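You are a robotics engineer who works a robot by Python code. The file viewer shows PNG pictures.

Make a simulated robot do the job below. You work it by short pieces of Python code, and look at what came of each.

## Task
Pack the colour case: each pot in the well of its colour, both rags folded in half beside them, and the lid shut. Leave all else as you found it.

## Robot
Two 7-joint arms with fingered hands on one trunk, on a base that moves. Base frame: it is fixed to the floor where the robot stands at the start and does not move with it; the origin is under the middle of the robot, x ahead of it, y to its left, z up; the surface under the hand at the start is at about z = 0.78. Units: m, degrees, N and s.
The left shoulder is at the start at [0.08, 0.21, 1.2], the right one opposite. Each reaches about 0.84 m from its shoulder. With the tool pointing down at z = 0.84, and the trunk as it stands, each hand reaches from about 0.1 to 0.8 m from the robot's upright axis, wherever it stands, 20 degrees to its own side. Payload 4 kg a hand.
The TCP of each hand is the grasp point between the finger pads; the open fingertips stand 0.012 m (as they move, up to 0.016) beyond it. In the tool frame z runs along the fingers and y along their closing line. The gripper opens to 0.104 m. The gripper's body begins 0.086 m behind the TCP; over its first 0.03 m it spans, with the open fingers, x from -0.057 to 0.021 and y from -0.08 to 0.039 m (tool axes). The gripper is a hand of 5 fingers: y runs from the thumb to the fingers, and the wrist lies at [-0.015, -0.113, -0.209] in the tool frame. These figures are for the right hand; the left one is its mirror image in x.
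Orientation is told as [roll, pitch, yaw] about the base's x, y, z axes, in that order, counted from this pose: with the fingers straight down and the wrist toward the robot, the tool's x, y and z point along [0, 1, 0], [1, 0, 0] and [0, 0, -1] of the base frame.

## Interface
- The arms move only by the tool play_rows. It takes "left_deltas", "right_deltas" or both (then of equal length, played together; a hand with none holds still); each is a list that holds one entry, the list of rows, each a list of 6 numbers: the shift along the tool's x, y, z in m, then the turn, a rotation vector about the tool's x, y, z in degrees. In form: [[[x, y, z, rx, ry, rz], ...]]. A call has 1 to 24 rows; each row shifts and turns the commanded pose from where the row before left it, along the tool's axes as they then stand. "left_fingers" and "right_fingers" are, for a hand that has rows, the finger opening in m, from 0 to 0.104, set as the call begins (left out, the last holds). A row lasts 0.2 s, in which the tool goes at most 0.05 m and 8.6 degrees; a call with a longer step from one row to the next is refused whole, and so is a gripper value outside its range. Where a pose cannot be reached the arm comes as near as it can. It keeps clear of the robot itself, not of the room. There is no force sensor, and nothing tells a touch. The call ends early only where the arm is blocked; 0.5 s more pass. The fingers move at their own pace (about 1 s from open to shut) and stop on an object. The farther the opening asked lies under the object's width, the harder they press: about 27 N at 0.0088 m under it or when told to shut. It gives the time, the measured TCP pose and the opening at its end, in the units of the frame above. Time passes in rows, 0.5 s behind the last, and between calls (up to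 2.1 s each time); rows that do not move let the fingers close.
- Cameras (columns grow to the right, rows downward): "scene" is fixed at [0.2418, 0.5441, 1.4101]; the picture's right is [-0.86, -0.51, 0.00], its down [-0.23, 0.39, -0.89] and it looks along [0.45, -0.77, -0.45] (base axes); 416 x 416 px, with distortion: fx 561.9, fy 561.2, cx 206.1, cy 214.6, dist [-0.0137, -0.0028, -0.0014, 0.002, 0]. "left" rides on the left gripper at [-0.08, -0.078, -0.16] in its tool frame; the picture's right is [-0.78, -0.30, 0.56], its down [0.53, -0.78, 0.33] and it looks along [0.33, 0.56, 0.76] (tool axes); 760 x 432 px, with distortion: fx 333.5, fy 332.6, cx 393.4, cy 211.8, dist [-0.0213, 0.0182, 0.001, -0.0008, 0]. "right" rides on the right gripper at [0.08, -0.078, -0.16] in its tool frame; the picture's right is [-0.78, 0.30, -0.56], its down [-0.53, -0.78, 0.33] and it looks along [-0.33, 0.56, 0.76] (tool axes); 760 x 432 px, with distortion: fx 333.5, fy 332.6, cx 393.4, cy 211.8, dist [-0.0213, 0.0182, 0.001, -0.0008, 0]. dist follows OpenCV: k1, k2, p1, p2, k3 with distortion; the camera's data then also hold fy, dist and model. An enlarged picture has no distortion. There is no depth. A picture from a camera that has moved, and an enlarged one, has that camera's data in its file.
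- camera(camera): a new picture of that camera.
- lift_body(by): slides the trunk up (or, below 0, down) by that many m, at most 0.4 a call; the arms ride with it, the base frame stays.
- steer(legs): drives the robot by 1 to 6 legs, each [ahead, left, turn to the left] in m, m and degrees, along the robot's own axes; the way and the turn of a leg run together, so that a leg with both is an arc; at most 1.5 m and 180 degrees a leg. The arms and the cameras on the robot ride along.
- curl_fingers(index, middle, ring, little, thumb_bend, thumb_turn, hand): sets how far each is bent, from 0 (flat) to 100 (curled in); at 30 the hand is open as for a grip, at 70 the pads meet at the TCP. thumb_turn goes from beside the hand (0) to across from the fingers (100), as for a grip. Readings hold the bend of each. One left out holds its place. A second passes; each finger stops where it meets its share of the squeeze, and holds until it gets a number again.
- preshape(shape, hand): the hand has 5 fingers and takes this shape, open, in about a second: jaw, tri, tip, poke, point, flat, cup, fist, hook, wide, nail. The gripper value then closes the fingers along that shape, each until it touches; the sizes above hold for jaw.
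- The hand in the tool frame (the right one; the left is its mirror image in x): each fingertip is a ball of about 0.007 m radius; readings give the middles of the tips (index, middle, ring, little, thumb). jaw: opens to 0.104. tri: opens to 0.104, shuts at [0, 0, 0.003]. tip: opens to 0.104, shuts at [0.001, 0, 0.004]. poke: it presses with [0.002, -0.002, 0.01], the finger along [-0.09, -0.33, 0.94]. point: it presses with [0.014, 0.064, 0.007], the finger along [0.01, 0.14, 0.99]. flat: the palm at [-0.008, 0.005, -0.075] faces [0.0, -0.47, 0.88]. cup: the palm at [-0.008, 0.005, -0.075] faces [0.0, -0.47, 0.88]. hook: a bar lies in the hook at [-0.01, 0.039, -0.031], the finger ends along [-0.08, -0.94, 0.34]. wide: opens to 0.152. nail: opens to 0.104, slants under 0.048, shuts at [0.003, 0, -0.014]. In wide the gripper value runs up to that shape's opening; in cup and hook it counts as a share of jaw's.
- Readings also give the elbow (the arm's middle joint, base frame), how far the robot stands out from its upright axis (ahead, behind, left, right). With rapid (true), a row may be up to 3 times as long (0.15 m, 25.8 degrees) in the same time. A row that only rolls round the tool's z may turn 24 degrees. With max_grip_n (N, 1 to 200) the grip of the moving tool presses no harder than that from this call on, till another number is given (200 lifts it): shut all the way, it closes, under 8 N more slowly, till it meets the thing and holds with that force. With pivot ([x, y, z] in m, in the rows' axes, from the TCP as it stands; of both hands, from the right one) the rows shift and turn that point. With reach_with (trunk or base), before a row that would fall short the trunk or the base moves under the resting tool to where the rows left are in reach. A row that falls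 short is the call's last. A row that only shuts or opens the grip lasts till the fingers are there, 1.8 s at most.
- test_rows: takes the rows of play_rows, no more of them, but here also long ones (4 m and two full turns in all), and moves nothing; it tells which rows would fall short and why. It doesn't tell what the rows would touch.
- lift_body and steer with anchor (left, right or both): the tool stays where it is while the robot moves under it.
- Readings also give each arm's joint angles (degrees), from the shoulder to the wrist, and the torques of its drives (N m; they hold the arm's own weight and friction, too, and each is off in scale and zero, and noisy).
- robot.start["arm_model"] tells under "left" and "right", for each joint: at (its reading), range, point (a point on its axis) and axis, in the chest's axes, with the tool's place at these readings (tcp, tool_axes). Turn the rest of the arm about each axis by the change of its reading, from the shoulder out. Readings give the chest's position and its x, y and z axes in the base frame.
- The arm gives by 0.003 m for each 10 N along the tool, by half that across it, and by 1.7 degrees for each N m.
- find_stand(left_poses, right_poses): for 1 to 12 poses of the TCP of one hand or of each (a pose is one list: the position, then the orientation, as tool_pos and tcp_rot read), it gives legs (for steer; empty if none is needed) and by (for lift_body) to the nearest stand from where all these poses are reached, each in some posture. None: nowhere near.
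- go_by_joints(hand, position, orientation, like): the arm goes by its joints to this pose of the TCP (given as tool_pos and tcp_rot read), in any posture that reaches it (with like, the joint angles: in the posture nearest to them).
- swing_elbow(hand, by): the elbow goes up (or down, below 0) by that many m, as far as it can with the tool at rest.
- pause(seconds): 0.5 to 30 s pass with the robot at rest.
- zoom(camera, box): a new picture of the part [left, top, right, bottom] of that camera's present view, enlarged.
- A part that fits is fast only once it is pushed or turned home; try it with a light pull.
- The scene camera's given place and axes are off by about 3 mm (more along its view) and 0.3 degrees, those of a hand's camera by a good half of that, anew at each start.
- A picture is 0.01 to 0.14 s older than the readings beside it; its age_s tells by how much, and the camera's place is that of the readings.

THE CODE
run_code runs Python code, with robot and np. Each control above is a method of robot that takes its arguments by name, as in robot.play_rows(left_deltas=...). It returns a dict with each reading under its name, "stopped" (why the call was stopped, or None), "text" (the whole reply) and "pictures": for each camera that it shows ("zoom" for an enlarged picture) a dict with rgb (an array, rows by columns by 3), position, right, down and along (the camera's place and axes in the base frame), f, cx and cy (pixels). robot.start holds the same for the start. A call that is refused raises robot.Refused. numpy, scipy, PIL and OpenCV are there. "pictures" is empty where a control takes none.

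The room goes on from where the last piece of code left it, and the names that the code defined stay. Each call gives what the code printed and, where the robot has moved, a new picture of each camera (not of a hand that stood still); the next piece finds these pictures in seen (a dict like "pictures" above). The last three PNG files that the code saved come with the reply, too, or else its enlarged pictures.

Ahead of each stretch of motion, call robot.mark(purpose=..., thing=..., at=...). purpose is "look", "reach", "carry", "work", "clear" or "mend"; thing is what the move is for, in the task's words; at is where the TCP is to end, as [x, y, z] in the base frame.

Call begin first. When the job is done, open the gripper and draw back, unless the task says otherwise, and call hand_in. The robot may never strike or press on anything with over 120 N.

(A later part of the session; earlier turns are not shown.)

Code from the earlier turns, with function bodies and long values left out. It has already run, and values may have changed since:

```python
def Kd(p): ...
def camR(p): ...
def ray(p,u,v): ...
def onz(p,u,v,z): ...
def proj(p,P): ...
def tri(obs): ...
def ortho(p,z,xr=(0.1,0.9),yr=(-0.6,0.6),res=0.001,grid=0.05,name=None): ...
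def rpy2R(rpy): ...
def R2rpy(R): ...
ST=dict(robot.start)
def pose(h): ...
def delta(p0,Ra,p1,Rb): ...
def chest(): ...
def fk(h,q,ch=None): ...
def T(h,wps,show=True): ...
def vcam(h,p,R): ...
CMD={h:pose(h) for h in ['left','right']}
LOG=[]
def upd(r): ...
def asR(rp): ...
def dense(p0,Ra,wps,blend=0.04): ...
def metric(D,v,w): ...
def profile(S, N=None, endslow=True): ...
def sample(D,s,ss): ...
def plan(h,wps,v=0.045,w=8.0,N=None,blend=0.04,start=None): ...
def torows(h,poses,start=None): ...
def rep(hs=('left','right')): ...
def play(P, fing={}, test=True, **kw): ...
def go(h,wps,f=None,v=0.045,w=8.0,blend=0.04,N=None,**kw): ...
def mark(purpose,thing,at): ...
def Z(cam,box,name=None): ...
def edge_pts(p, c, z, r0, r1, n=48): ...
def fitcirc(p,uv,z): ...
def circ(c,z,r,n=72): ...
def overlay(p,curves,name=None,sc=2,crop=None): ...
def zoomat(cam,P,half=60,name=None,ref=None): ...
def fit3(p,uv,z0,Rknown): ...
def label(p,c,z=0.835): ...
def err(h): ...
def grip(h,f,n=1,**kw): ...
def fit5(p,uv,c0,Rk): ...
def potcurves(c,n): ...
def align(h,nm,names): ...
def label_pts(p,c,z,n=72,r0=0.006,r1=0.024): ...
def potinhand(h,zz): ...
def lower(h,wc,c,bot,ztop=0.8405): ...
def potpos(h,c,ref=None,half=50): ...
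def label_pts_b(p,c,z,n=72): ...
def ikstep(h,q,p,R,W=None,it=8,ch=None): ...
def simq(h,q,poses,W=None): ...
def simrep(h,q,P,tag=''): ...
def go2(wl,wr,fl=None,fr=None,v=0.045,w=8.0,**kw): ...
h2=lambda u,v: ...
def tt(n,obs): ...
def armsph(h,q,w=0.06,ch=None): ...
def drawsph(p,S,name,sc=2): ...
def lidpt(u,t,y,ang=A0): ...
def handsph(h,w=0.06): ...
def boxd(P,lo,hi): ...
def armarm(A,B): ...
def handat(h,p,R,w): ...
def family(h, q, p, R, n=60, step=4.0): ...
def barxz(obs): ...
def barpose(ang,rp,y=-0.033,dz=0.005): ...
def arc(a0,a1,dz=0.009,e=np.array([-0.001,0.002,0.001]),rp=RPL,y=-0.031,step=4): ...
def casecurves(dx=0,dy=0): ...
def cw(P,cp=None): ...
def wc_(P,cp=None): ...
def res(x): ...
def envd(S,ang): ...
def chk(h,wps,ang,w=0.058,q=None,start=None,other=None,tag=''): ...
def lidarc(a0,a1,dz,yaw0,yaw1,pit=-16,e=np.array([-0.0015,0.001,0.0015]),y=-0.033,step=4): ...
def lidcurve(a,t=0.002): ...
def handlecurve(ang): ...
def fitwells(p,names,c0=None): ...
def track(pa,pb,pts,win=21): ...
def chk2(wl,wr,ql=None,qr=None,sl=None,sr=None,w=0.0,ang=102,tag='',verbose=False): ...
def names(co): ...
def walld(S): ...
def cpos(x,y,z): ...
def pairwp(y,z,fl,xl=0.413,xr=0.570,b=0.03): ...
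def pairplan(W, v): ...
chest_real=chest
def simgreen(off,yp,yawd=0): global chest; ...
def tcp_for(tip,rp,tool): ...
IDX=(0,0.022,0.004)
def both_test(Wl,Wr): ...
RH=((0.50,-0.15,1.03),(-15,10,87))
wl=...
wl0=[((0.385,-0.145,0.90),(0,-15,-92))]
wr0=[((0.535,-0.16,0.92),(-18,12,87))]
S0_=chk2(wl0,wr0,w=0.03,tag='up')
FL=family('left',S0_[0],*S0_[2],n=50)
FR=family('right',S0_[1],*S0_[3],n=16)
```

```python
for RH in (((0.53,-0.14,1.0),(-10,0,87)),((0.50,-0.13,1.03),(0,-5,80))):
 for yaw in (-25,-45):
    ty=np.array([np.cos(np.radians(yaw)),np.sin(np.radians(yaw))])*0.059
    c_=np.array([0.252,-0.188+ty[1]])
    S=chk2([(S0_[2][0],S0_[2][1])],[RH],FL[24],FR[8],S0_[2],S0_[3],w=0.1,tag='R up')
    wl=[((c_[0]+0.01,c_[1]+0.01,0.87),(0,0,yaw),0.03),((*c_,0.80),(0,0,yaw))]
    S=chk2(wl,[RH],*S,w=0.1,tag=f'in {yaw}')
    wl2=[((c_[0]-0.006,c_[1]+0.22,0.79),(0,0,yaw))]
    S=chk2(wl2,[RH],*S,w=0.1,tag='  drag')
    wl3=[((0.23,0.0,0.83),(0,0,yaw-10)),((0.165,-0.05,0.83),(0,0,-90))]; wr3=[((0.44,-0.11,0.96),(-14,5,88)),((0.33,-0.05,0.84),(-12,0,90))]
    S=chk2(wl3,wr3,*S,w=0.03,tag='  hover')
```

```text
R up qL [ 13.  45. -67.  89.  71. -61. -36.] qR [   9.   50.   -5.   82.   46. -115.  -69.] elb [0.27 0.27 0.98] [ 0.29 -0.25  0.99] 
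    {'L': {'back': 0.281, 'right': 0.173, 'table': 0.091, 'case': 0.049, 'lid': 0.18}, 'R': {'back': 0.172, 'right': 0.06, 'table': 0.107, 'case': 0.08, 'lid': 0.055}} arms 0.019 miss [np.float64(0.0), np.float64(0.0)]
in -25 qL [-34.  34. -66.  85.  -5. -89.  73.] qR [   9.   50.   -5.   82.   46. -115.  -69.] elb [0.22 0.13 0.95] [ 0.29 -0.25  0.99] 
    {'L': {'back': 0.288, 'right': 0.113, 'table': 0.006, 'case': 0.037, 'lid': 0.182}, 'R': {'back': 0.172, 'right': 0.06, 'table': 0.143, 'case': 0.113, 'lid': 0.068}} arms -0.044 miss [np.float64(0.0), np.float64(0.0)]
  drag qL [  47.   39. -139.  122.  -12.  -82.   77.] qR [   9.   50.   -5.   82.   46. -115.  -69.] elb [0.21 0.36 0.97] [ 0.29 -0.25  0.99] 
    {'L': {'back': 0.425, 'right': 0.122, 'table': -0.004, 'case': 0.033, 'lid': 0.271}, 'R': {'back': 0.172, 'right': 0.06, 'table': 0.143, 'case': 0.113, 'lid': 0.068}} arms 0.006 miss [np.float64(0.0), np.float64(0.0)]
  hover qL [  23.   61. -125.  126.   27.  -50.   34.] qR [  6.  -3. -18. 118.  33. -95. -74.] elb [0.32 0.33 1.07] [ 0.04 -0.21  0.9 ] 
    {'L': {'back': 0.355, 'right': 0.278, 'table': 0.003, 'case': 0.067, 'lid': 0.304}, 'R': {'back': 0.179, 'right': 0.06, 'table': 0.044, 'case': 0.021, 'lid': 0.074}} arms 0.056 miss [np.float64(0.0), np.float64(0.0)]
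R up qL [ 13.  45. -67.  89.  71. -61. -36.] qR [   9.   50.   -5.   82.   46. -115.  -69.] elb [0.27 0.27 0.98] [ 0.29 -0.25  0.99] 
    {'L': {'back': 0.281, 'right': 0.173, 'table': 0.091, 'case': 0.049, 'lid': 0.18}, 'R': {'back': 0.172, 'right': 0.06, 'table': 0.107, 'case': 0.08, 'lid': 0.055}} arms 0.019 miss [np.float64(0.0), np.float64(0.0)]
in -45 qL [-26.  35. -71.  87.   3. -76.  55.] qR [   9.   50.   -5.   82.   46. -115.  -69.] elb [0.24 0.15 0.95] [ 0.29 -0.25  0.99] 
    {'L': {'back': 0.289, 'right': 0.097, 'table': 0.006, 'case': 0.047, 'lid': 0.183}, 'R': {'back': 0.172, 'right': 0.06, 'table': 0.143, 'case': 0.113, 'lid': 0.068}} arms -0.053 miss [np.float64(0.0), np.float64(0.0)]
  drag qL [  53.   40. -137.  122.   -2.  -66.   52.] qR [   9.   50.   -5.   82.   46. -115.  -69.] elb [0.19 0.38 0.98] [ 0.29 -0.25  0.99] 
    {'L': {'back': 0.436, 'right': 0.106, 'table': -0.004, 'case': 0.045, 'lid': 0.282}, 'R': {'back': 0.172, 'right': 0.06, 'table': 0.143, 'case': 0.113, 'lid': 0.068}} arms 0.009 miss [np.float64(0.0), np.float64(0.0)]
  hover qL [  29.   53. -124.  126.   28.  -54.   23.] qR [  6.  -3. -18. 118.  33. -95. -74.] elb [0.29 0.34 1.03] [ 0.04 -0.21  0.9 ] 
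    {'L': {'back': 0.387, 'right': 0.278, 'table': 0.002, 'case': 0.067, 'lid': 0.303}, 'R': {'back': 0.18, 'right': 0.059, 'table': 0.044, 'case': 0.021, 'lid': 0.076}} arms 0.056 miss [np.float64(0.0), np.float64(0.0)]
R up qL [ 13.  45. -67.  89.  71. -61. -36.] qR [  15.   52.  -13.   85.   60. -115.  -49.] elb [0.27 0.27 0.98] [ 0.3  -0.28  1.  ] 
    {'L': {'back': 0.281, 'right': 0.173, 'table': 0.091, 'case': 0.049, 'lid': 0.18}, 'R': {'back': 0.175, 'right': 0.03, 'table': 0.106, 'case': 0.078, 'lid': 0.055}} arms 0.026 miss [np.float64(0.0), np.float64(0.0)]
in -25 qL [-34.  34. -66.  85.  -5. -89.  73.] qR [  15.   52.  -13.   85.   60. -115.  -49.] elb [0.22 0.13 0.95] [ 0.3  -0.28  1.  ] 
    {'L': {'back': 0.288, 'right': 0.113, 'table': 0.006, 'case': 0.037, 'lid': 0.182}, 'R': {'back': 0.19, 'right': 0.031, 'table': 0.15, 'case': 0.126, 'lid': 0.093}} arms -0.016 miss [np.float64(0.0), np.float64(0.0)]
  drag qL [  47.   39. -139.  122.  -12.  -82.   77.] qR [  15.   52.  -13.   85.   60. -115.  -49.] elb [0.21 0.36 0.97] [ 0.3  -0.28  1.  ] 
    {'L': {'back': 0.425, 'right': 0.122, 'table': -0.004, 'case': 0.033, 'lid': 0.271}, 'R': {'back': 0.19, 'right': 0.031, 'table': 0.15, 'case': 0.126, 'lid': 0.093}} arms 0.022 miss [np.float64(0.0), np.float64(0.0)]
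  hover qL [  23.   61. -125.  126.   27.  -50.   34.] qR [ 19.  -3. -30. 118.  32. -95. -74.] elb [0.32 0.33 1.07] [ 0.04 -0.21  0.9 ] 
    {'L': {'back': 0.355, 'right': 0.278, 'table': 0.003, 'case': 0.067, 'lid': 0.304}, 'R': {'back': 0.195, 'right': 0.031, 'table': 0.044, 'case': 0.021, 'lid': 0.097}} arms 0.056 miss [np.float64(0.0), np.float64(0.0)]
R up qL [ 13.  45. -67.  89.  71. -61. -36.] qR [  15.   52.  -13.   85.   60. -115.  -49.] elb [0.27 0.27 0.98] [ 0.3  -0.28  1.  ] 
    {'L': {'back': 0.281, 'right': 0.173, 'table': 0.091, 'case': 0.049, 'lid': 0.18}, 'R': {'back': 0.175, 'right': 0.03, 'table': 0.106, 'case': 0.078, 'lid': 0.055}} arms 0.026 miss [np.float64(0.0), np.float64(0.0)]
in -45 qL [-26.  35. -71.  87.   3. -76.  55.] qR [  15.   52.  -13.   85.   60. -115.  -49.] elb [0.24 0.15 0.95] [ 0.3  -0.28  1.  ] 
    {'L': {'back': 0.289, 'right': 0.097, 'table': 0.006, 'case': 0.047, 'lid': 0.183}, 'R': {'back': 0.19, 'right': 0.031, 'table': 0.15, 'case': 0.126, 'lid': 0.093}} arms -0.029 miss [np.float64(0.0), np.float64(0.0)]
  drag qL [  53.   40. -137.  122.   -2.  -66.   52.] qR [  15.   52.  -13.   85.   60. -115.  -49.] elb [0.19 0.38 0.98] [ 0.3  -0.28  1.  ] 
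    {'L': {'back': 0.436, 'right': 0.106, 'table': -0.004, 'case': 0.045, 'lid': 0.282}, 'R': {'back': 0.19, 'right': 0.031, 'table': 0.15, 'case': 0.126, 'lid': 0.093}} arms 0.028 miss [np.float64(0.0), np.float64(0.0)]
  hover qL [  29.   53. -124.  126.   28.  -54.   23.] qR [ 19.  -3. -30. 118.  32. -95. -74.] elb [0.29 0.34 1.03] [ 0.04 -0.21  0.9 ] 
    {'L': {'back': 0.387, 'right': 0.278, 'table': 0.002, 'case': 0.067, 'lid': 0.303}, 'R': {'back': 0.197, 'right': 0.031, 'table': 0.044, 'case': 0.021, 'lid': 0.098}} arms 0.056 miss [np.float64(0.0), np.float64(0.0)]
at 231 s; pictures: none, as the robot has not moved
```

```python
def simgreen2(off,yp,ql):
    global chest
    c0,C0=chest_real(); off=np.array(off,float)
    chest=lambda: (c0+off,C0)
    try:
        sl=(S0_[2][0]+off,S0_[2][1]); sr=(S0_[3][0]+off,S0_[3][1])
        print('=== off',off,'mid-line',yp)
        wl=[((0.17,0.21,0.88),(0,0,-90))]
        wr=[((0.27,-0.192,0.88),(0,0,0)),((0.252,-0.193,0.80),(0,0,0))]
        S=chk2(wl,wr,ql,S0_[1],sl,sr,w=0.1,tag='in')
        S=chk2(wl,[((0.245,yp+0.08,0.79),(0,0,0))],*S,w=0.1,tag='drag')
        S=chk2([((0.168,0.19,0.875),(0,0,-90)),((0.16,yp,0.83),(0,0,-90))],[((0.27,yp+0.06,0.85),(0,0,40)),((0.325,yp,0.83),(-12,0,90))],*S,w=0.03,tag='hover')
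        S=chk2([((0.16,yp,0.791),(0,0,-90))],[((0.325,yp,0.791),(-12,0,90))],*S,w=0.03,tag='pinch')
        W=[(((0.17,yp,0.90),(0,0,-90),0.04),((0.335,yp,0.90),(-12,0,90),0.04)),(cpos(0.413,-0.06,0.94)+off,(0,-17,-93)) ,]
        W[1]=((cpos(0.413,-0.06,0.94)+off,(0,-17,-93)),(cpos(0.575,-0.06,0.94)+off,(-20,8,87)))
        S=chk2([w[0] for w in W],[w[1] for w in W],*S,tag='lift')
        chest=chest_real
        W=[pairwp(-0.088,0.884,0.95,b=0.015),pairwp(-0.169,0.815,1.0)]
        S=chk2([w[0] for w in W],[w[1] for w in W],S[0],S[1],(S[2][0]-off,S[2][1]),(S[3][0]-off,S[3][1]),tag='lay')
    finally: chest=chest_real
simgreen2([-0.12,0,0],-0.08,FL[20])
simgreen2([-0.14,0,0],-0.08,FL[20])
```

```text
=== off [-0.12  0.    0.  ] mid-line -0.08
in qL [  92.   23.  -77.  118.   68. -115.  -72.] qR [ 20. -18. -17. 121.  -2. -67.  -6.] elb [-0.06  0.32  0.92] [-0.15 -0.18  0.92] 
    {'L': {'back': 0.403, 'right': 0.179, 'table': 0.08, 'case': 0.105, 'lid': 0.299}, 'R': {'back': 0.296, 'right': 0.029, 'table': 0.006, 'case': 0.027, 'lid': 0.172}} arms 0.044 miss [np.float64(0.0), np.float64(0.0)]
drag qL [  92.   23.  -77.  118.   68. -115.  -72.] qR [  8.  -1. -56. 106. -28. -80.  47.] elb [-0.06  0.32  0.92] [-0.06 -0.23  0.9 ] 
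    {'L': {'back': 0.509, 'right': 0.522, 'table': 0.086, 'case': 0.184, 'lid': 0.403}, 'R': {'back': 0.423, 'right': 0.085, 'table': -0.004, 'case': 0.031, 'lid': 0.269}} arms 0.045 miss [np.float64(0.0), np.float64(0.0)]
hover qL [  85.  -12. -117.  108.   21.  -93.  -54.] qR [ 29.  21. -40.  95.  47. -89. -73.] elb [-0.06  0.16  0.9 ] [ 0.03 -0.27  0.91] 
    {'L': {'back': 0.51, 'right': 0.248, 'table': 0.036, 'case': 0.155, 'lid': 0.388}, 'R': {'back': 0.38, 'right': 0.04, 'table': -0.001, 'case': 0.023, 'lid': 0.24}} arms 0.049 miss [np.float64(0.0), np.float64(0.0)]
pinch qL [  82.   -6. -117.  103.   25.  -84.  -54.] qR [ 30.  17. -41.  91.  45. -84. -79.] elb [-0.06  0.19  0.9 ] [ 0.02 -0.26  0.91] 
    {'L': {'back': 0.515, 'right': 0.248, 'table': -0.003, 'case': 0.148, 'lid': 0.384}, 'R': {'back': 0.38, 'right': 0.041, 'table': -0.005, 'case': 0.008, 'lid': 0.234}} arms 0.049 miss [np.float64(0.0), np.float64(0.0)]
lift qL [ 106.  -55.  -96.  100.   -1. -115.  -95.] qR [ 15.  49. -38.  82.  48. -89. -62.] elb [ 0.01 -0.03  1.03] [ 0.17 -0.28  0.99] 
    {'L': {'back': 0.421, 'right': 0.254, 'table': 0.006, 'case': 0.131, 'lid': 0.315}, 'R': {'back': 0.269, 'right': 0.021, 'table': 0.004, 'case': 0.011, 'lid': 0.155}} arms 0.043 miss [np.float64(0.037), np.float64(0.0)]
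lay qL [ 107.  -45.  -95.   73.   16.  -90. -100.] qR [ 31.  35. -41.  77.  44. -82. -84.] elb [ 0.12 -0.    0.99] [ 0.21 -0.3   0.94] 
    {'L': {'back': 0.277, 'right': 0.186, 'table': 0.018, 'case': -0.024, 'lid': 0.152}, 'R': {'back': 0.15, 'right': 0.003, 'table': 0.017, 'case': -0.025, 'lid': 0.016}} arms 0.032 miss [np.float64(0.059), np.float64(0.0)]
=== off [-0.14  0.    0.  ] mid-line -0.08
in qL [  82.   23.  -68.  114.   67. -115.  -72.] qR [ 19. -13. -17. 118.  -2. -68.  -4.] elb [-0.06  0.32  0.92] [-0.15 -0.19  0.91] 
    {'L': {'back': 0.423, 'right': 0.179, 'table': 0.086, 'case': 0.122, 'lid': 0.318}, 'R': {'back': 0.316, 'right': 0.029, 'table': 0.006, 'case': 0.027, 'lid': 0.191}} arms 0.044 miss [np.float64(0.0), np.float64(0.0)]
drag qL [  82.   23.  -68.  114.   67. -115.  -72.] qR [  2.   3. -49. 103. -24. -80.  47.] elb [-0.06  0.32  0.92] [-0.06 -0.23  0.9 ] 
    {'L': {'back': 0.509, 'right': 0.522, 'table': 0.086, 'case': 0.184, 'lid': 0.403}, 'R': {'back': 0.423, 'right': 0.084, 'table': -0.004, 'case': 0.031, 'lid': 0.269}} arms 0.045 miss [np.float64(0.0), np.float64(0.0)]
hover qL [ 24.  23. -74. 105.  43. -78. -31.] qR [ 25.  24. -37.  91.  48. -88. -74.] elb [0.03 0.27 0.92] [ 0.03 -0.27  0.92] 
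    {'L': {'back': 0.51, 'right': 0.248, 'table': 0.036, 'case': 0.155, 'lid': 0.388}, 'R': {'back': 0.38, 'right': 0.038, 'table': -0.001, 'case': 0.023, 'lid': 0.24}} arms 0.049 miss [np.float64(0.0), np.float64(0.0)]
pinch qL [ 28.  18. -77. 100.  40. -74. -38.] qR [ 26.  21. -38.  86.  46. -83. -79.] elb [0.01 0.27 0.91] [ 0.02 -0.26  0.91] 
    {'L': {'back': 0.511, 'right': 0.248, 'table': -0.003, 'case': 0.148, 'lid': 0.384}, 'R': {'back': 0.38, 'right': 0.04, 'table': -0.005, 'case': 0.008, 'lid': 0.234}} arms 0.049 miss [np.float64(0.0), np.float64(0.0)]
lift qL [ 22.  38. -53.  96.  74. -80. -45.] qR [ 14.  49. -36.  82.  47. -90. -63.] elb [0.1  0.29 0.96] [ 0.14 -0.28  0.99] 
    {'L': {'back': 0.404, 'right': 0.254, 'table': 0.006, 'case': 0.141, 'lid': 0.315}, 'R': {'back': 0.289, 'right': 0.026, 'table': 0.004, 'case': 0.011, 'lid': 0.175}} arms 0.048 miss [np.float64(0.0), np.float64(0.0)]
lay qL [  6.  30. -55.  73.  78. -54. -66.] qR [ 29.  34. -39.  77.  43. -82. -84.] elb [0.21 0.24 0.93] [ 0.21 -0.3   0.94] 
    {'L': {'back': 0.264, 'right': 0.186, 'table': 0.018, 'case': -0.024, 'lid': 0.151}, 'R': {'back': 0.15, 'right': 0.008, 'table': 0.017, 'case': -0.025, 'lid': 0.016}} arms 0.044 miss [np.float64(0.0), np.float64(0.0)]
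at 231 s; pictures: none, as the robot has not moved
```

```python
mark('clear','red rag',wl0[0][0])
go2(wl0,wr0,v=0.03)
mark('reach','green rag',np.array(wr0[0][0])+[-0.15,0,0])
before={h:pose(h) for h in ('left','right')}
r=upd(robot.steer(legs=[[-0.15,0,0]])); print(r['stopped'],ST['robot x, y, heading'],ST['chest position'])
for h in ('left','right'): CMD[h]=pose(h)
upd(robot.swing_elbow(hand='left',by=-0.19))
for h in ('left','right'): CMD[h]=pose(h)
rep()
pr=robot.camera(camera='right')['pictures']['right']; pl=robot.camera(camera='left')['pictures']['left']
ortho(pl,0.782,xr=(0.11,0.40),yr=(-0.40,-0.12),res=0.0005,grid=0.02,name='/tmp/o2.png')
Z('scene',[190,280,416,416],'/tmp/z1.png')
```

```text
left pos [ 0.385  -0.1444  0.9004] rpy [0.1, -15.2, -92.1] w 0.024 err [0.     0.0006 0.0004] elbow [0.3733, 0.2842, 1.2094] q [11.4, 89.9, -116.5, 90.2, 130.4, -15.7, -48.0]
right pos [ 0.5351 -0.161   0.9195] rpy [-18.1, 12.3, 87.0] w 0.024 err [ 0.0001 -0.001  -0.0005] elbow [0.2456, -0.2789, 0.958] q [19.3, 40.1, -24.5, 88.4, 40.2, -101.9, -75.4]
None [-0.1467, -0.0024, 0.2] [-0.1437, -0.0006, 1.201]
left pos [ 0.2384 -0.1455  0.9022] rpy [0.1, -15.1, -92.0] w 0.024 err [0. 0. 0.] elbow [0.1554, 0.2949, 1.0211] q [16.8, 53.5, -79.9, 90.2, 77.9, -51.4, -32.0]
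right pos [ 0.3881 -0.1612  0.9201] rpy [-18.1, 12.1, 86.9] w 0.024 err [0. 0. 0.] elbow [0.0968, -0.2782, 0.9616] q [19.3, 40.0, -24.4, 88.2, 40.3, -101.6, -75.6]
at 236 s; pictures: scene, right, left, o2.png, z1.png
```

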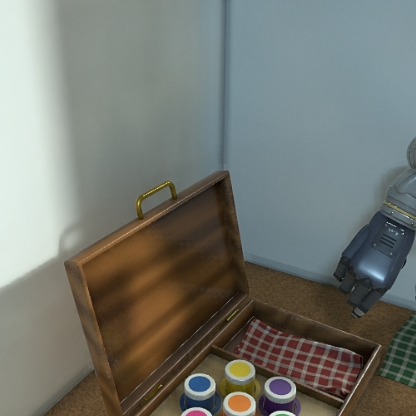

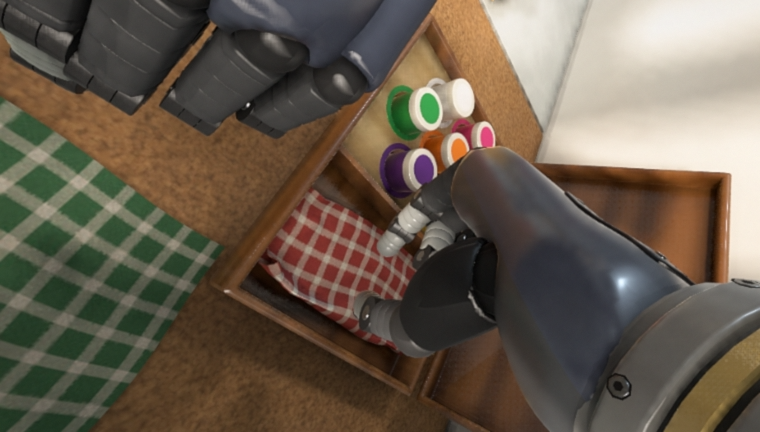

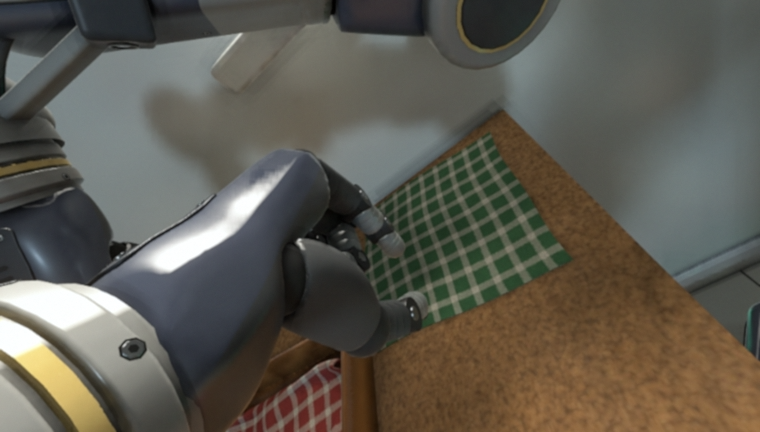

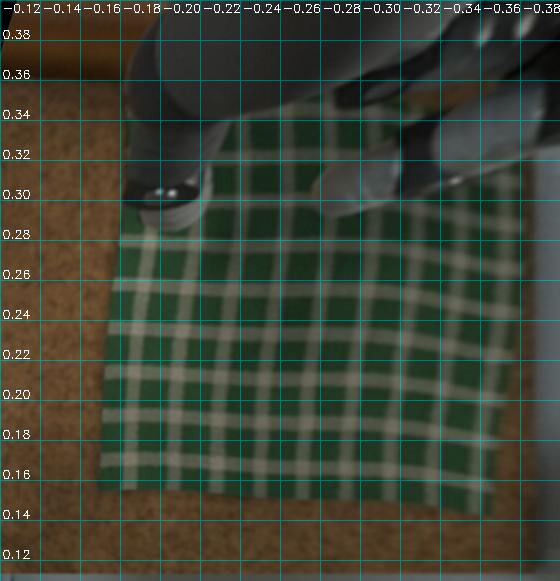

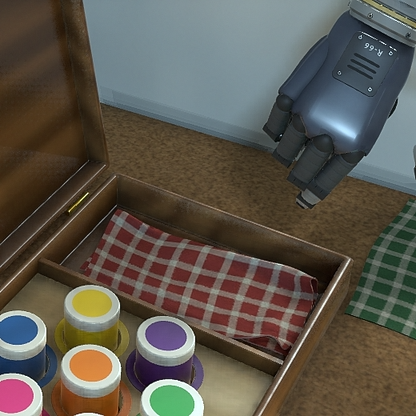

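```python
zz=Z('left',[170,0,350,120],'/tmp/z1.png')
for uv in ((212,75),(237,92),(240,35),(300,30)):
    o,r_=ray(pl,*uv); print(uv,(o+r_*(-0.386-o[1])/r_[1]).round(3))
wl=[((0.17,0.19,0.89),(0,0,-90))]
wr=[((0.275,-0.19,0.875),(0,0,0),0.03),((0.252,-0.194,0.805),(0,0,-2))]
S=chk2(wl,wr,w=0.1,tag='in')
S=chk2(wl,[((0.245,0.005,0.79),(0,0,0))],*S,w=0.1,tag='drag')
S=chk2([((0.168,0.18,0.885),(0,0,-90)),((0.16,-0.075,0.83),(0,0,-90))],[((0.27,-0.015,0.85),(0,0,40)),((0.325,-0.075,0.83),(-12,0,90))],*S,w=0.03,tag='hover')
Pl,Pr=plan('left',wl),plan('right',wr); N=max(len(Pl),len(Pr)); print(N)
print(robot.test_rows(left_deltas=[torows('left',plan('left',wl,N=N))],right_deltas=[torows('right',plan('right',wr,N=N))])['text'])
```

```text
(212, 75) [ 0.325 -0.386  1.026]
(237, 92) [ 0.322 -0.386  1.   ]
(240, 35) [ 0.275 -0.386  1.03 ]
(300, 30) [ 0.23  -0.386  0.997]
in qL [ 84.  60. -97. 115.  92. -78. -61.] qR [ 18. -11. -17. 117.  -3. -69.  -0.] elb [-0.06  0.47  1.05] [-0.14 -0.19  0.91] 
    {'L': {'back': 0.429, 'right': 0.178, 'table': 0.093, 'case': 0.129, 'lid': 0.325}, 'R': {'back': 0.322, 'right': 0.03, 'table': 0.011, 'case': 0.027, 'lid': 0.197}} arms 0.043 miss [np.float64(0.0), np.float64(0.0)]
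drag qL [ 84.  60. -97. 115.  92. -78. -61.] qR [ -1.   5. -47. 102. -23. -80.  48.] elb [-0.06  0.47  1.05] [-0.05 -0.22  0.9 ] 
    {'L': {'back': 0.507, 'right': 0.502, 'table': 0.096, 'case': 0.186, 'lid': 0.403}, 'R': {'back': 0.424, 'right': 0.086, 'table': -0.004, 'case': 0.032, 'lid': 0.269}} arms 0.02 miss [np.float64(0.0), np.float64(0.0)]
hover qL [ 29.  43. -93. 104.  54. -63. -19.] qR [ 23.  25. -36.  89.  48. -87. -74.] elb [0.1  0.32 0.98] [ 0.03 -0.27  0.92] 
    {'L': {'back': 0.507, 'right': 0.253, 'table': 0.036, 'case': 0.156, 'lid': 0.389}, 'R': {'back': 0.38, 'right': 0.041, 'table': -0.001, 'case': 0.023, 'lid': 0.24}} arms 0.034 miss [np.float64(0.0), np.float64(0.0)]
15
every row is in reach
left fingertips at the last pose, as now bent (base frame): [[0.17, 0.171, 0.884], [0.177, 0.194, 0.935], [0.194, 0.197, 0.943], [0.205, 0.198, 0.95], [0.17, 0.21, 0.885]]
right fingertips at the last pose, as now bent (base frame): [[0.271, -0.196, 0.8], [0.249, -0.204, 0.852], [0.244, -0.22, 0.859], [0.243, -0.231, 0.866], [0.232, -0.194, 0.801]]
at 236 s; pictures: scene, z1.png
```

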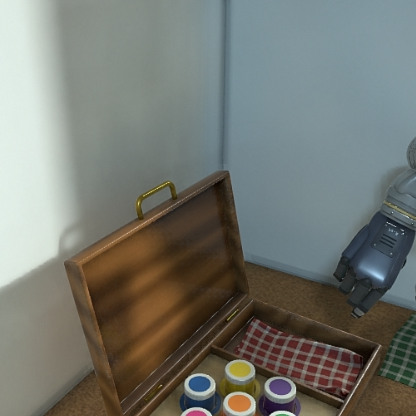

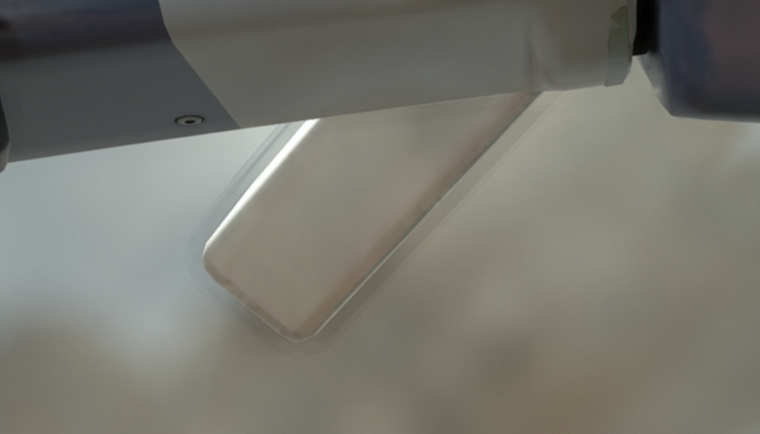

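```python
wl=[((0.175,0.205,0.89),(0,0,-90))]
wr=[((0.275,-0.19,0.875),(0,0,0),0.03),((0.252,-0.194,0.805),(0,0,-2))]
mark('reach','green rag',wr[-1][0])
go2(wl,wr,fl=0.032,fr=0.104,max_grip_n=25)
print(ST['right_fingertips'])
pr=robot.camera(camera='right')['pictures']['right']
ortho(pr,0.782,xr=(0.11,0.40),yr=(-0.40,-0.12),res=0.0005,grid=0.02,name='/tmp/o2.png')
```

```text
left pos [0.1745 0.2062 0.8887] rpy [-0.1, -0.3, -90.0] w 0.0313 err [-0.0005  0.0012 -0.0013] elbow [-0.0682, 0.4721, 1.0477] q [85.7, 59.1, -95.2, 113.2, 92.8, -80.3, -63.6]
right pos [ 0.253  -0.1936  0.8034] rpy [0.2, 0.2, -1.9] w 0.0969 err [ 0.001   0.0004 -0.0016] elbow [-0.1443, -0.1924, 0.9112] q [17.6, -11.5, -16.2, 117.3, -2.5, -69.3, -0.8]
[[0.0007, 0.0578, 0.0031], [-0.0082, -0.0043, -0.0476], [-0.0246, -0.008, -0.0553], [-0.0359, -0.0077, -0.0618], [-0.0004, -0.06, 0.0017]]
at 240 s; pictures: scene, right, left, o2.png
```

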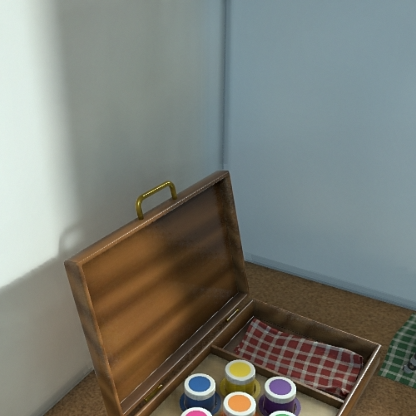

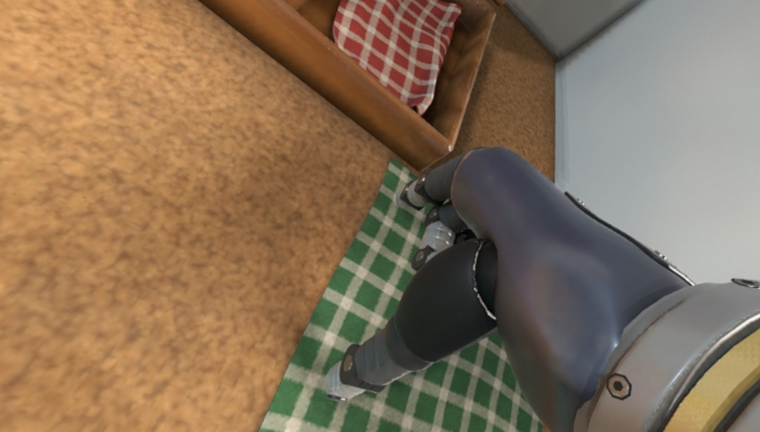

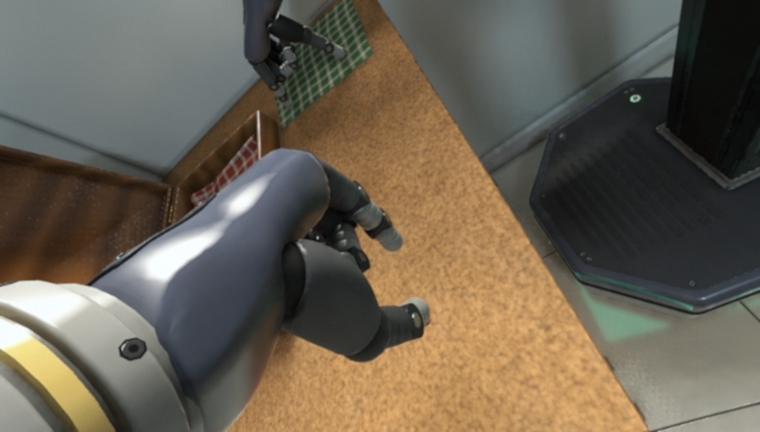

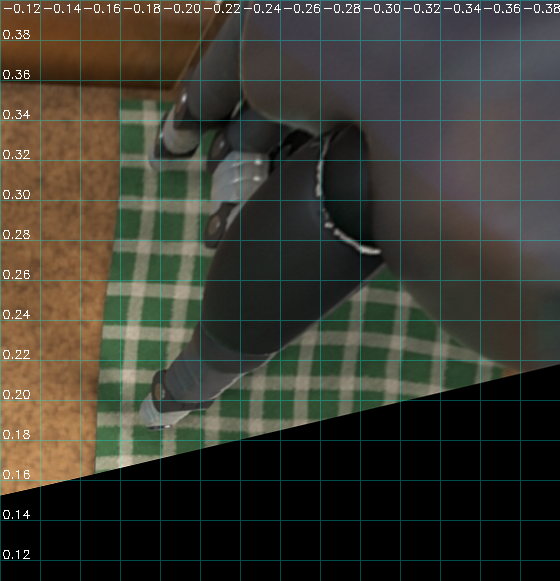

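```python
mark('work','green rag',(0.245,0.0,0.7885))
Rd=rpy2R([0,-0.6,-2])
P=[(np.array([0.252,-0.194,z]),Rd) for z in (0.797,0.792,0.789,0.7885)]+[(np.array([0.252-0.035*d,-0.194+d,0.7885]),Rd) for d in (0.005,0.014,0.026,0.04)]
play({'right':P}); rep(['right']); print(ST['right_fingertips'],ST['right_joint torques'])
pr=robot.camera(camera='right')['pictures']['right']
ortho(pr,0.782,xr=(0.11,0.40),yr=(-0.38,-0.10),res=0.0005,grid=0.02,name='/tmp/o2.png')
zoomat('left',np.array([0.25,-0.24,0.78]),65,'/tmp/z1.png')
```

```text
right pos [ 0.2509 -0.1546  0.7901] rpy [-0.1, -0.4, -1.9] w 0.0968 err [ 0.0003 -0.0006  0.0016] elbow [-0.1524, -0.1936, 0.9129] q [14.3, -13.1, -22.3, 114.9, -10.5, -65.6, 8.7]
[[-0.0003, 0.0552, 0.0017], [-0.0082, -0.0043, -0.0476], [-0.0246, -0.008, -0.0553], [-0.0359, -0.0077, -0.0618], [0.002, -0.0588, 0.0016]] [-0.66, 1.68, 0.4, 5.02, -0.08, 0.72, 0.07]
at 243 s; pictures: scene, right, o2.png, z1.png
```

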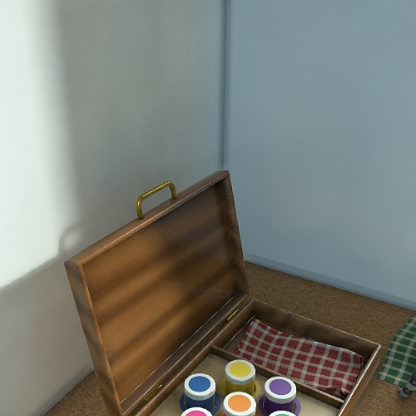

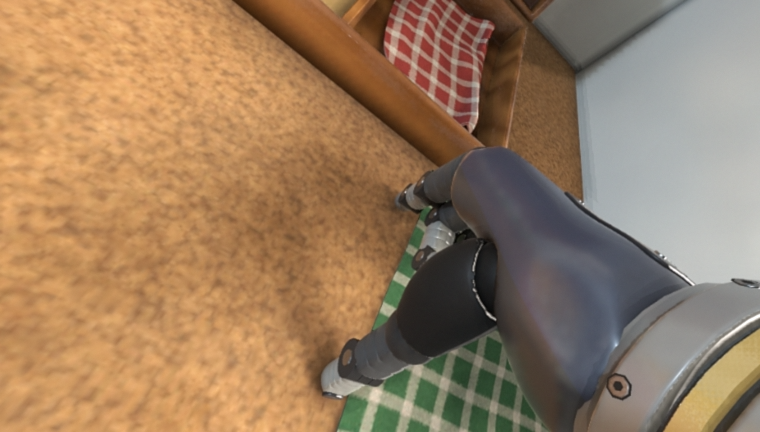

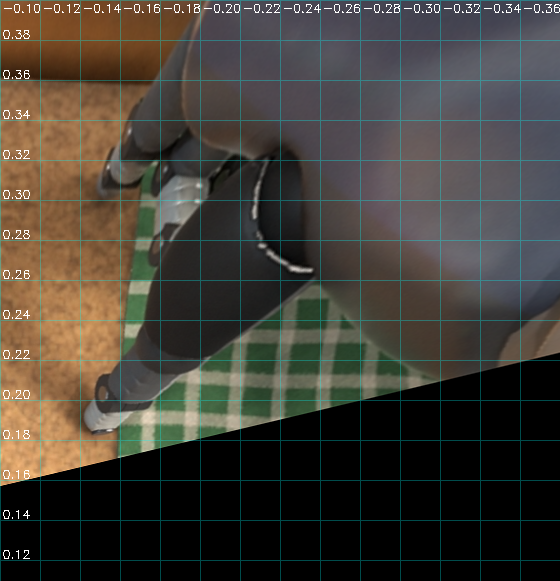

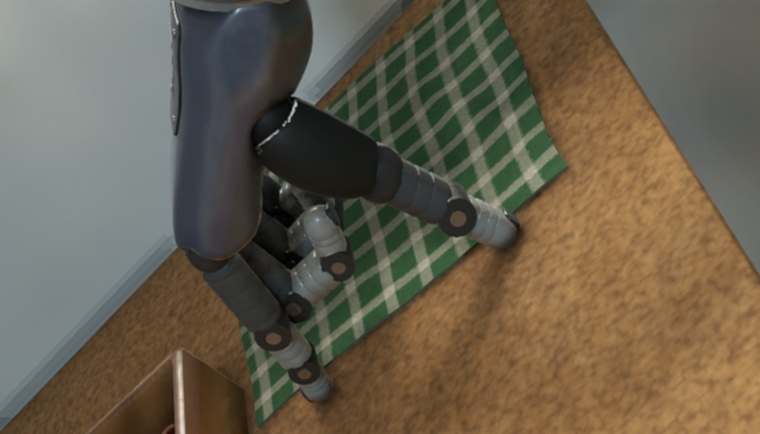

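```python
import re
for t in LOG:
    tm=re.search(r'time: ([\d.]+)',t)
    if not tm: continue
    tm=float(tm.group(1))
    if 130<tm<190:
        g=lambda k:re.search(k+r': (.*)',t).group(1)
        print(tm,g('left_tool_pos'),g('left_tcp_rot'),g('left_width'),g('left_shape'),g('left_bend'))
```

```text
130.7 [0.2503, 0.1245, 0.7937] [-0.1, -0.4, -89.6] 0.0225 tri [59.0, 63.0, 95.0, 96.0, 61.0, 100.0]
132.2 [0.2503, 0.1257, 0.7927] [0.1, -0.1, -89.7] 0.0013 tri [60.0, 70.0, 95.0, 96.0, 70.0, 100.0]
133.7 [0.2515, 0.1382, 0.8357] [-0.1, -0.1, -89.7] 0.0001 tri [64.0, 76.0, 100.0, 100.0, 70.0, 100.0]
135.9 [0.2523, 0.1361, 0.8158] [-0.1, -0.1, -89.7] 0.0519 tip [50.0, 93.0, 95.0, 97.0, 50.0, 100.0]
137.1 [0.2534, 0.1334, 0.7908] [-0.1, 0.0, -89.7] 0.0546 tip [49.0, 93.0, 95.0, 96.0, 50.0, 100.0]
141.2 [0.2536, 0.1335, 0.7905] [-0.1, 0.0, -89.7] 0.0 tip [73.0, 100.0, 100.0, 100.0, 59.0, 100.0]
143.1 [0.2525, 0.1651, 0.8515] [0.0, -12.2, -89.9] 0.0 tip [73.0, 100.0, 100.0, 100.0, 59.0, 100.0]
145.0 [0.2508, 0.2393, 0.8087] [-0.1, -33.0, -90.0] 0.0 tip [73.0, 100.0, 100.0, 100.0, 59.0, 100.0]
147.2 [0.2434, 0.2497, 0.9012] [-0.1, -0.1, -90.1] 0.0128 tip [64.0, 93.0, 95.0, 96.0, 65.0, 100.0]
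148.7 [0.2912, 0.2121, 0.8506] [-0.3, 0.0, -91.6] 0.0384 tip [54.0, 93.0, 95.0, 96.0, 56.0, 100.0]
149.9 [0.294, 0.2024, 0.7981] [-0.1, 0.1, -96.7] 0.0384 tip [54.0, 93.0, 95.0, 96.0, 56.0, 100.0]
151.2 [0.2964, 0.1968, 0.799] [-0.1, 0.1, -96.7] 0.0015 tip [66.0, 93.0, 95.0, 96.0, 72.0, 100.0]
153.0 [0.2965, 0.2093, 0.7946] [-0.1, 0.1, -96.7] 0.0312 tip [57.0, 93.0, 95.0, 96.0, 58.0, 100.0]
154.0 [0.2951, 0.1972, 0.7954] [-0.1, 0.1, -96.7] 0.0313 tip [57.0, 93.0, 95.0, 96.0, 58.0, 100.0]
155.7 [0.2968, 0.209, 0.7943] [-0.1, 0.1, -96.7] 0.0001 tip [69.0, 93.0, 95.0, 96.0, 70.0, 100.0]
157.6 [0.3126, 0.244, 0.8346] [0.0, -10.1, -97.0] 0.0001 tip [74.0, 97.0, 100.0, 100.0, 70.0, 100.0]
158.9 [0.295, 0.2042, 0.8192] [0.0, -0.1, -96.9] 0.0414 tip [53.0, 93.0, 95.0, 96.0, 55.0, 100.0]
160.4 [0.2923, 0.212, 0.7937] [0.0, -0.1, -96.9] 0.0382 tip [56.0, 93.0, 95.0, 96.0, 55.0, 100.0]
162.3 [0.2923, 0.212, 0.7938] [-0.1, -0.1, -96.9] 0.0014 tip [68.0, 93.0, 95.0, 96.0, 67.0, 100.0]
164.1 [0.3069, 0.2373, 0.8311] [0.0, -8.3, -96.9] 0.0001 tip [68.0, 99.0, 100.0, 100.0, 70.0, 100.0]
165.8 [0.3329, 0.2897, 0.8041] [0.1, -28.1, -97.0] 0.0001 tip [68.0, 100.0, 100.0, 100.0, 70.0, 100.0]
168.3 [0.2099, 0.2101, 0.8425] [-0.2, -0.1, -82.1] 0.0303 tip [58.0, 93.0, 95.0, 96.0, 59.0, 100.0]
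169.6 [0.2148, 0.2064, 0.7942] [-0.2, -0.1, -77.1] 0.0304 tip [58.0, 93.0, 95.0, 96.0, 59.0, 100.0]
171.7 [0.2121, 0.2146, 0.794] [-0.1, 0.1, -77.0] 0.0 tip [70.0, 95.0, 97.0, 99.0, 70.0, 100.0]
173.8 [0.1942, 0.2397, 0.8316] [0.2, -4.1, -81.9] 0.0 tip [69.0, 100.0, 100.0, 100.0, 70.0, 100.0]
177.6 [0.2205, 0.2, 0.7962] [-0.1, -0.3, -77.1] 0.0 tip [69.0, 100.0, 100.0, 100.0, 70.0, 100.0]
179.0 [0.215, 0.2121, 0.8191] [0.0, -0.3, -77.0] 0.0407 tip [54.0, 93.0, 95.0, 96.0, 55.0, 100.0]
180.3 [0.2184, 0.2116, 0.8011] [-0.1, -0.3, -77.1] 0.0327 tip [55.0, 93.0, 95.0, 96.0, 57.0, 100.0]
182.6 [0.2178, 0.22, 0.8031] [0.0, -0.3, -77.1] 0.0001 tip [69.0, 97.0, 99.0, 100.0, 70.0, 100.0]
184.5 [0.2246, 0.1946, 0.7978] [0.0, -0.3, -77.1] 0.0001 tip [70.0, 100.0, 100.0, 100.0, 70.0, 100.0]
186.9 [0.1766, 0.1997, 0.8618] [0.0, -0.1, -90.0] 0.0308 tip [58.0, 93.0, 95.0, 96.0, 59.0, 100.0]
at 243 s; pictures: none, as the robot has not moved
```

```python
mark('mend','green rag',(0.250,-0.188,0.7905))
Rd=rpy2R([0,-0.8,-3])
P=[(np.array(p),Rd) for p in ((0.251,-0.156,0.797),(0.2505,-0.165,0.804),(0.250,-0.178,0.805),(0.250,-0.186,0.802),(0.250,-0.188,0.797),(0.250,-0.188,0.793),(0.250,-0.188,0.791),(0.250,-0.188,0.790))]
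play({'right':P},{'right':0.06}); rep(['right']); print(ST['right_fingertips'],ST['right_joint torques'])
zoomat('left',np.array([0.25,-0.2,0.79]),45,'/tmp/z1.png')
play({'right':[P[-1]]*9},{'right':0.0},max_grip_n=8); rep(['right']); print(ST['right_fingertips'],ST['right_bend'],ST['right_joint torques'])
zoomat('left',np.array([0.25,-0.2,0.79]),45,'/tmp/z2.png')
Z('right',[280,190,460,340],'/tmp/z3.png')
```

```text
right pos [ 0.2509 -0.1881  0.7932] rpy [0.3, -0.6, -2.9] w 0.059 err [ 0.0009 -0.0001  0.0032] elbow [-0.1527, -0.1882, 0.9156] q [16.9, -13.5, -16.6, 115.9, -4.4, -65.2, 1.3]
[[-0.0005, 0.037, 0.0045], [-0.0082, -0.0043, -0.0476], [-0.0246, -0.008, -0.0553], [-0.0359, -0.0077, -0.0618], [0.0002, -0.0391, 0.0027]] [-0.21, 1.33, 0.63, 2.61, -0.09, 0.19, 0.03]
right pos [ 0.2508 -0.1882  0.7932] rpy [0.3, -0.7, -2.9] w 0.0361 err [ 0.0008 -0.0002  0.0032] elbow [-0.1548, -0.1878, 0.9125] q [16.9, -13.7, -16.5, 115.9, -4.4, -65.0, 1.2]
[[0.0012, 0.012, 0.0031], [-0.0085, -0.0038, -0.0486], [-0.0256, -0.0063, -0.0566], [-0.0356, -0.0077, -0.0633], [0.0005, -0.0371, 0.0033]] [67.0, 93.0, 96.0, 97.0, 50.0, 100.0] [0.11, 1.51, 0.86, 2.66, -0.23, 0.71, 0.03]
at 247 s; pictures: scene, right, z1.png, z2.png, z3.png
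```

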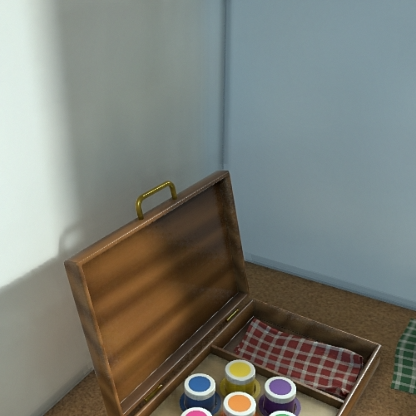

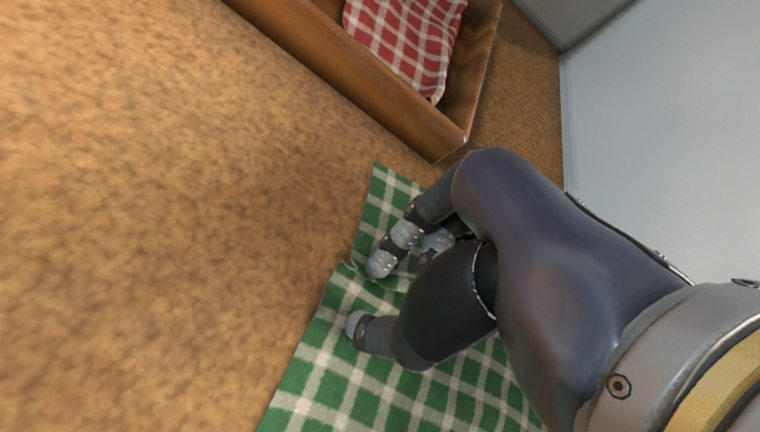

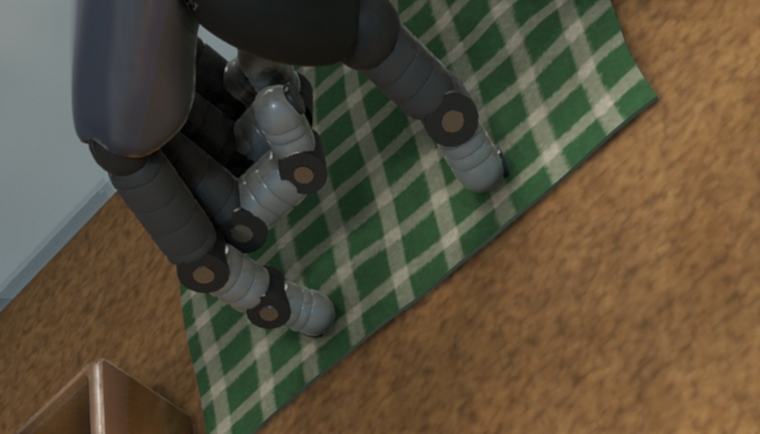

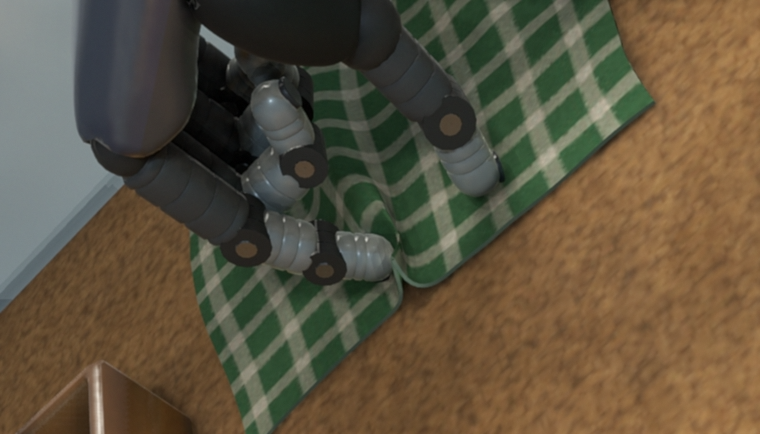

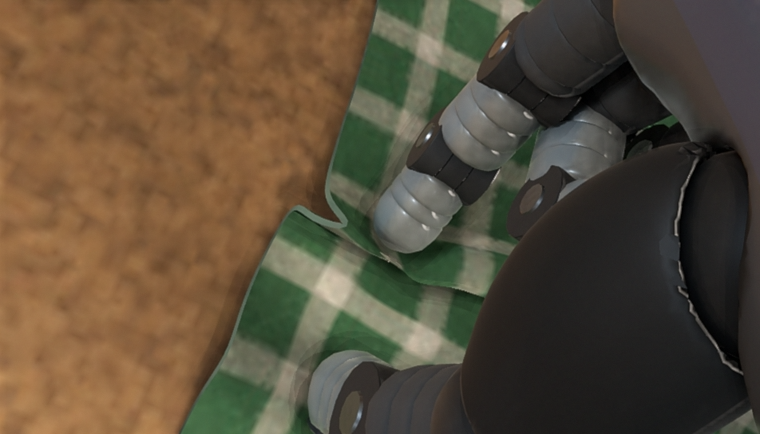

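```python
mark('reach','green rag',(0.250,-0.188,0.7935))
P=[(np.array([0.250,-0.188,z]),Rd) for z in (0.7915,0.7925,0.793,0.7935,0.7935,0.7935)]
play({'right':P},max_grip_n=6); rep(['right']); print(ST['right_fingertips'],ST['right_bend'],ST['right_joint torques'])
zoomat('left',np.array([0.25,-0.2,0.79]),45,'/tmp/z2.png')
Z('right',[280,190,460,340],'/tmp/z3.png')
```

```text
right pos [ 0.2522 -0.189   0.7931] rpy [0.2, -0.7, -2.9] w 0.0053 err [ 0.0022 -0.001  -0.0004] elbow [-0.1537, -0.1887, 0.9173] q [16.9, -13.5, -16.5, 116.2, -4.4, -65.4, 1.2]
[[0.0028, -0.0022, 0.0017], [-0.0088, -0.0028, -0.059], [-0.0243, -0.0038, -0.0663], [-0.0366, -0.0061, -0.0708], [0.0, -0.0175, 0.0025]] [72.0, 100.0, 100.0, 100.0, 62.0, 100.0] [-0.02, 2.6, 0.52, 4.16, 0.01, 0.71, 0.07]
at 249 s; pictures: scene, right, z2.png, z3.png
```

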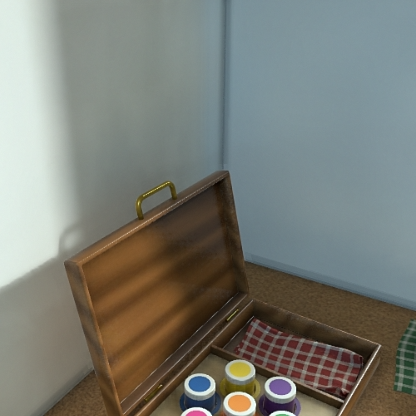

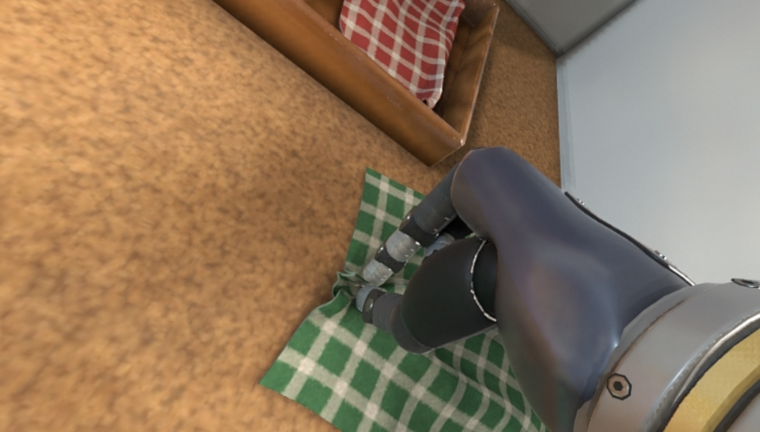

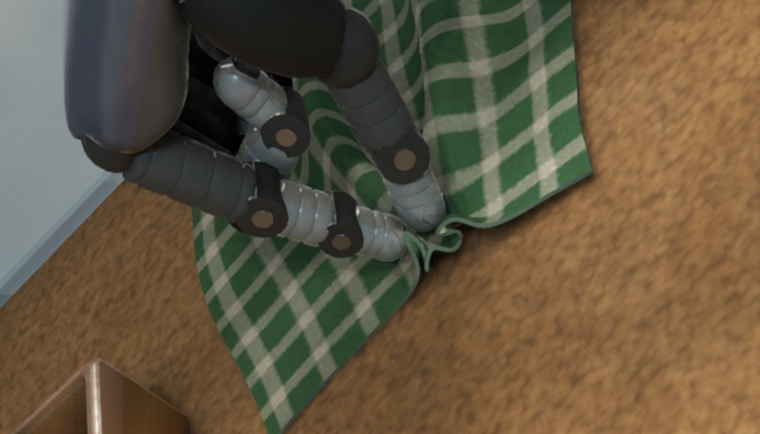

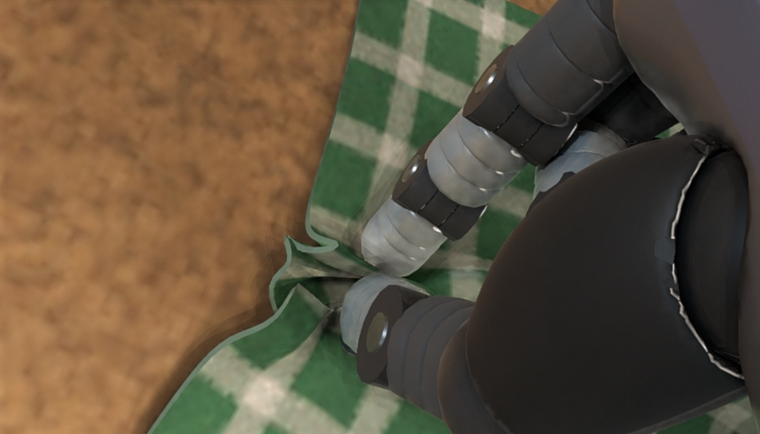

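```python
wr=[((0.251,-0.175,0.798),Rd,0.005),((0.252,0.005,0.797),(0,-0.8,0))]
mark('carry','green rag',wr[-1][0])
chk2([CMD['left']],wr,w=0.0)
go('right',wr,v=0.03)
pl=robot.camera(camera='left')['pictures']['left']
ortho(pl,0.782,xr=(0.11,0.40),yr=(-0.22,0.06),res=0.0005,grid=0.02,name='/tmp/o2.png')
zoomat('left',np.array([0.25,-0.06,0.79]),80,'/tmp/z2.png')
```

```text
qL [ 85.  59. -95. 113.  93. -80. -63.] qR [ -2.   6. -46. 102. -23. -80.  47.] elb [-0.07  0.47  1.05] [-0.05 -0.22  0.9 ] 
    {'L': {'back': 0.502, 'right': 0.539, 'table': 0.096, 'case': 0.184, 'lid': 0.4}, 'R': {'back': 0.446, 'right': 0.086, 'table': 0.002, 'case': 0.057, 'lid': 0.294}} arms 0.053 miss [np.float64(0.0), np.float64(0.0)]
right pos [0.2516 0.0045 0.7968] rpy [0.1, -0.8, 0.1] w 0.0052 err [-0.0004 -0.0005 -0.0002] elbow [-0.0506, -0.2226, 0.9007] q [-2.9, 5.5, -44.5, 102.7, -23.6, -80.2, 46.5]
at 253 s; pictures: scene, right, o2.png, z2.png
```

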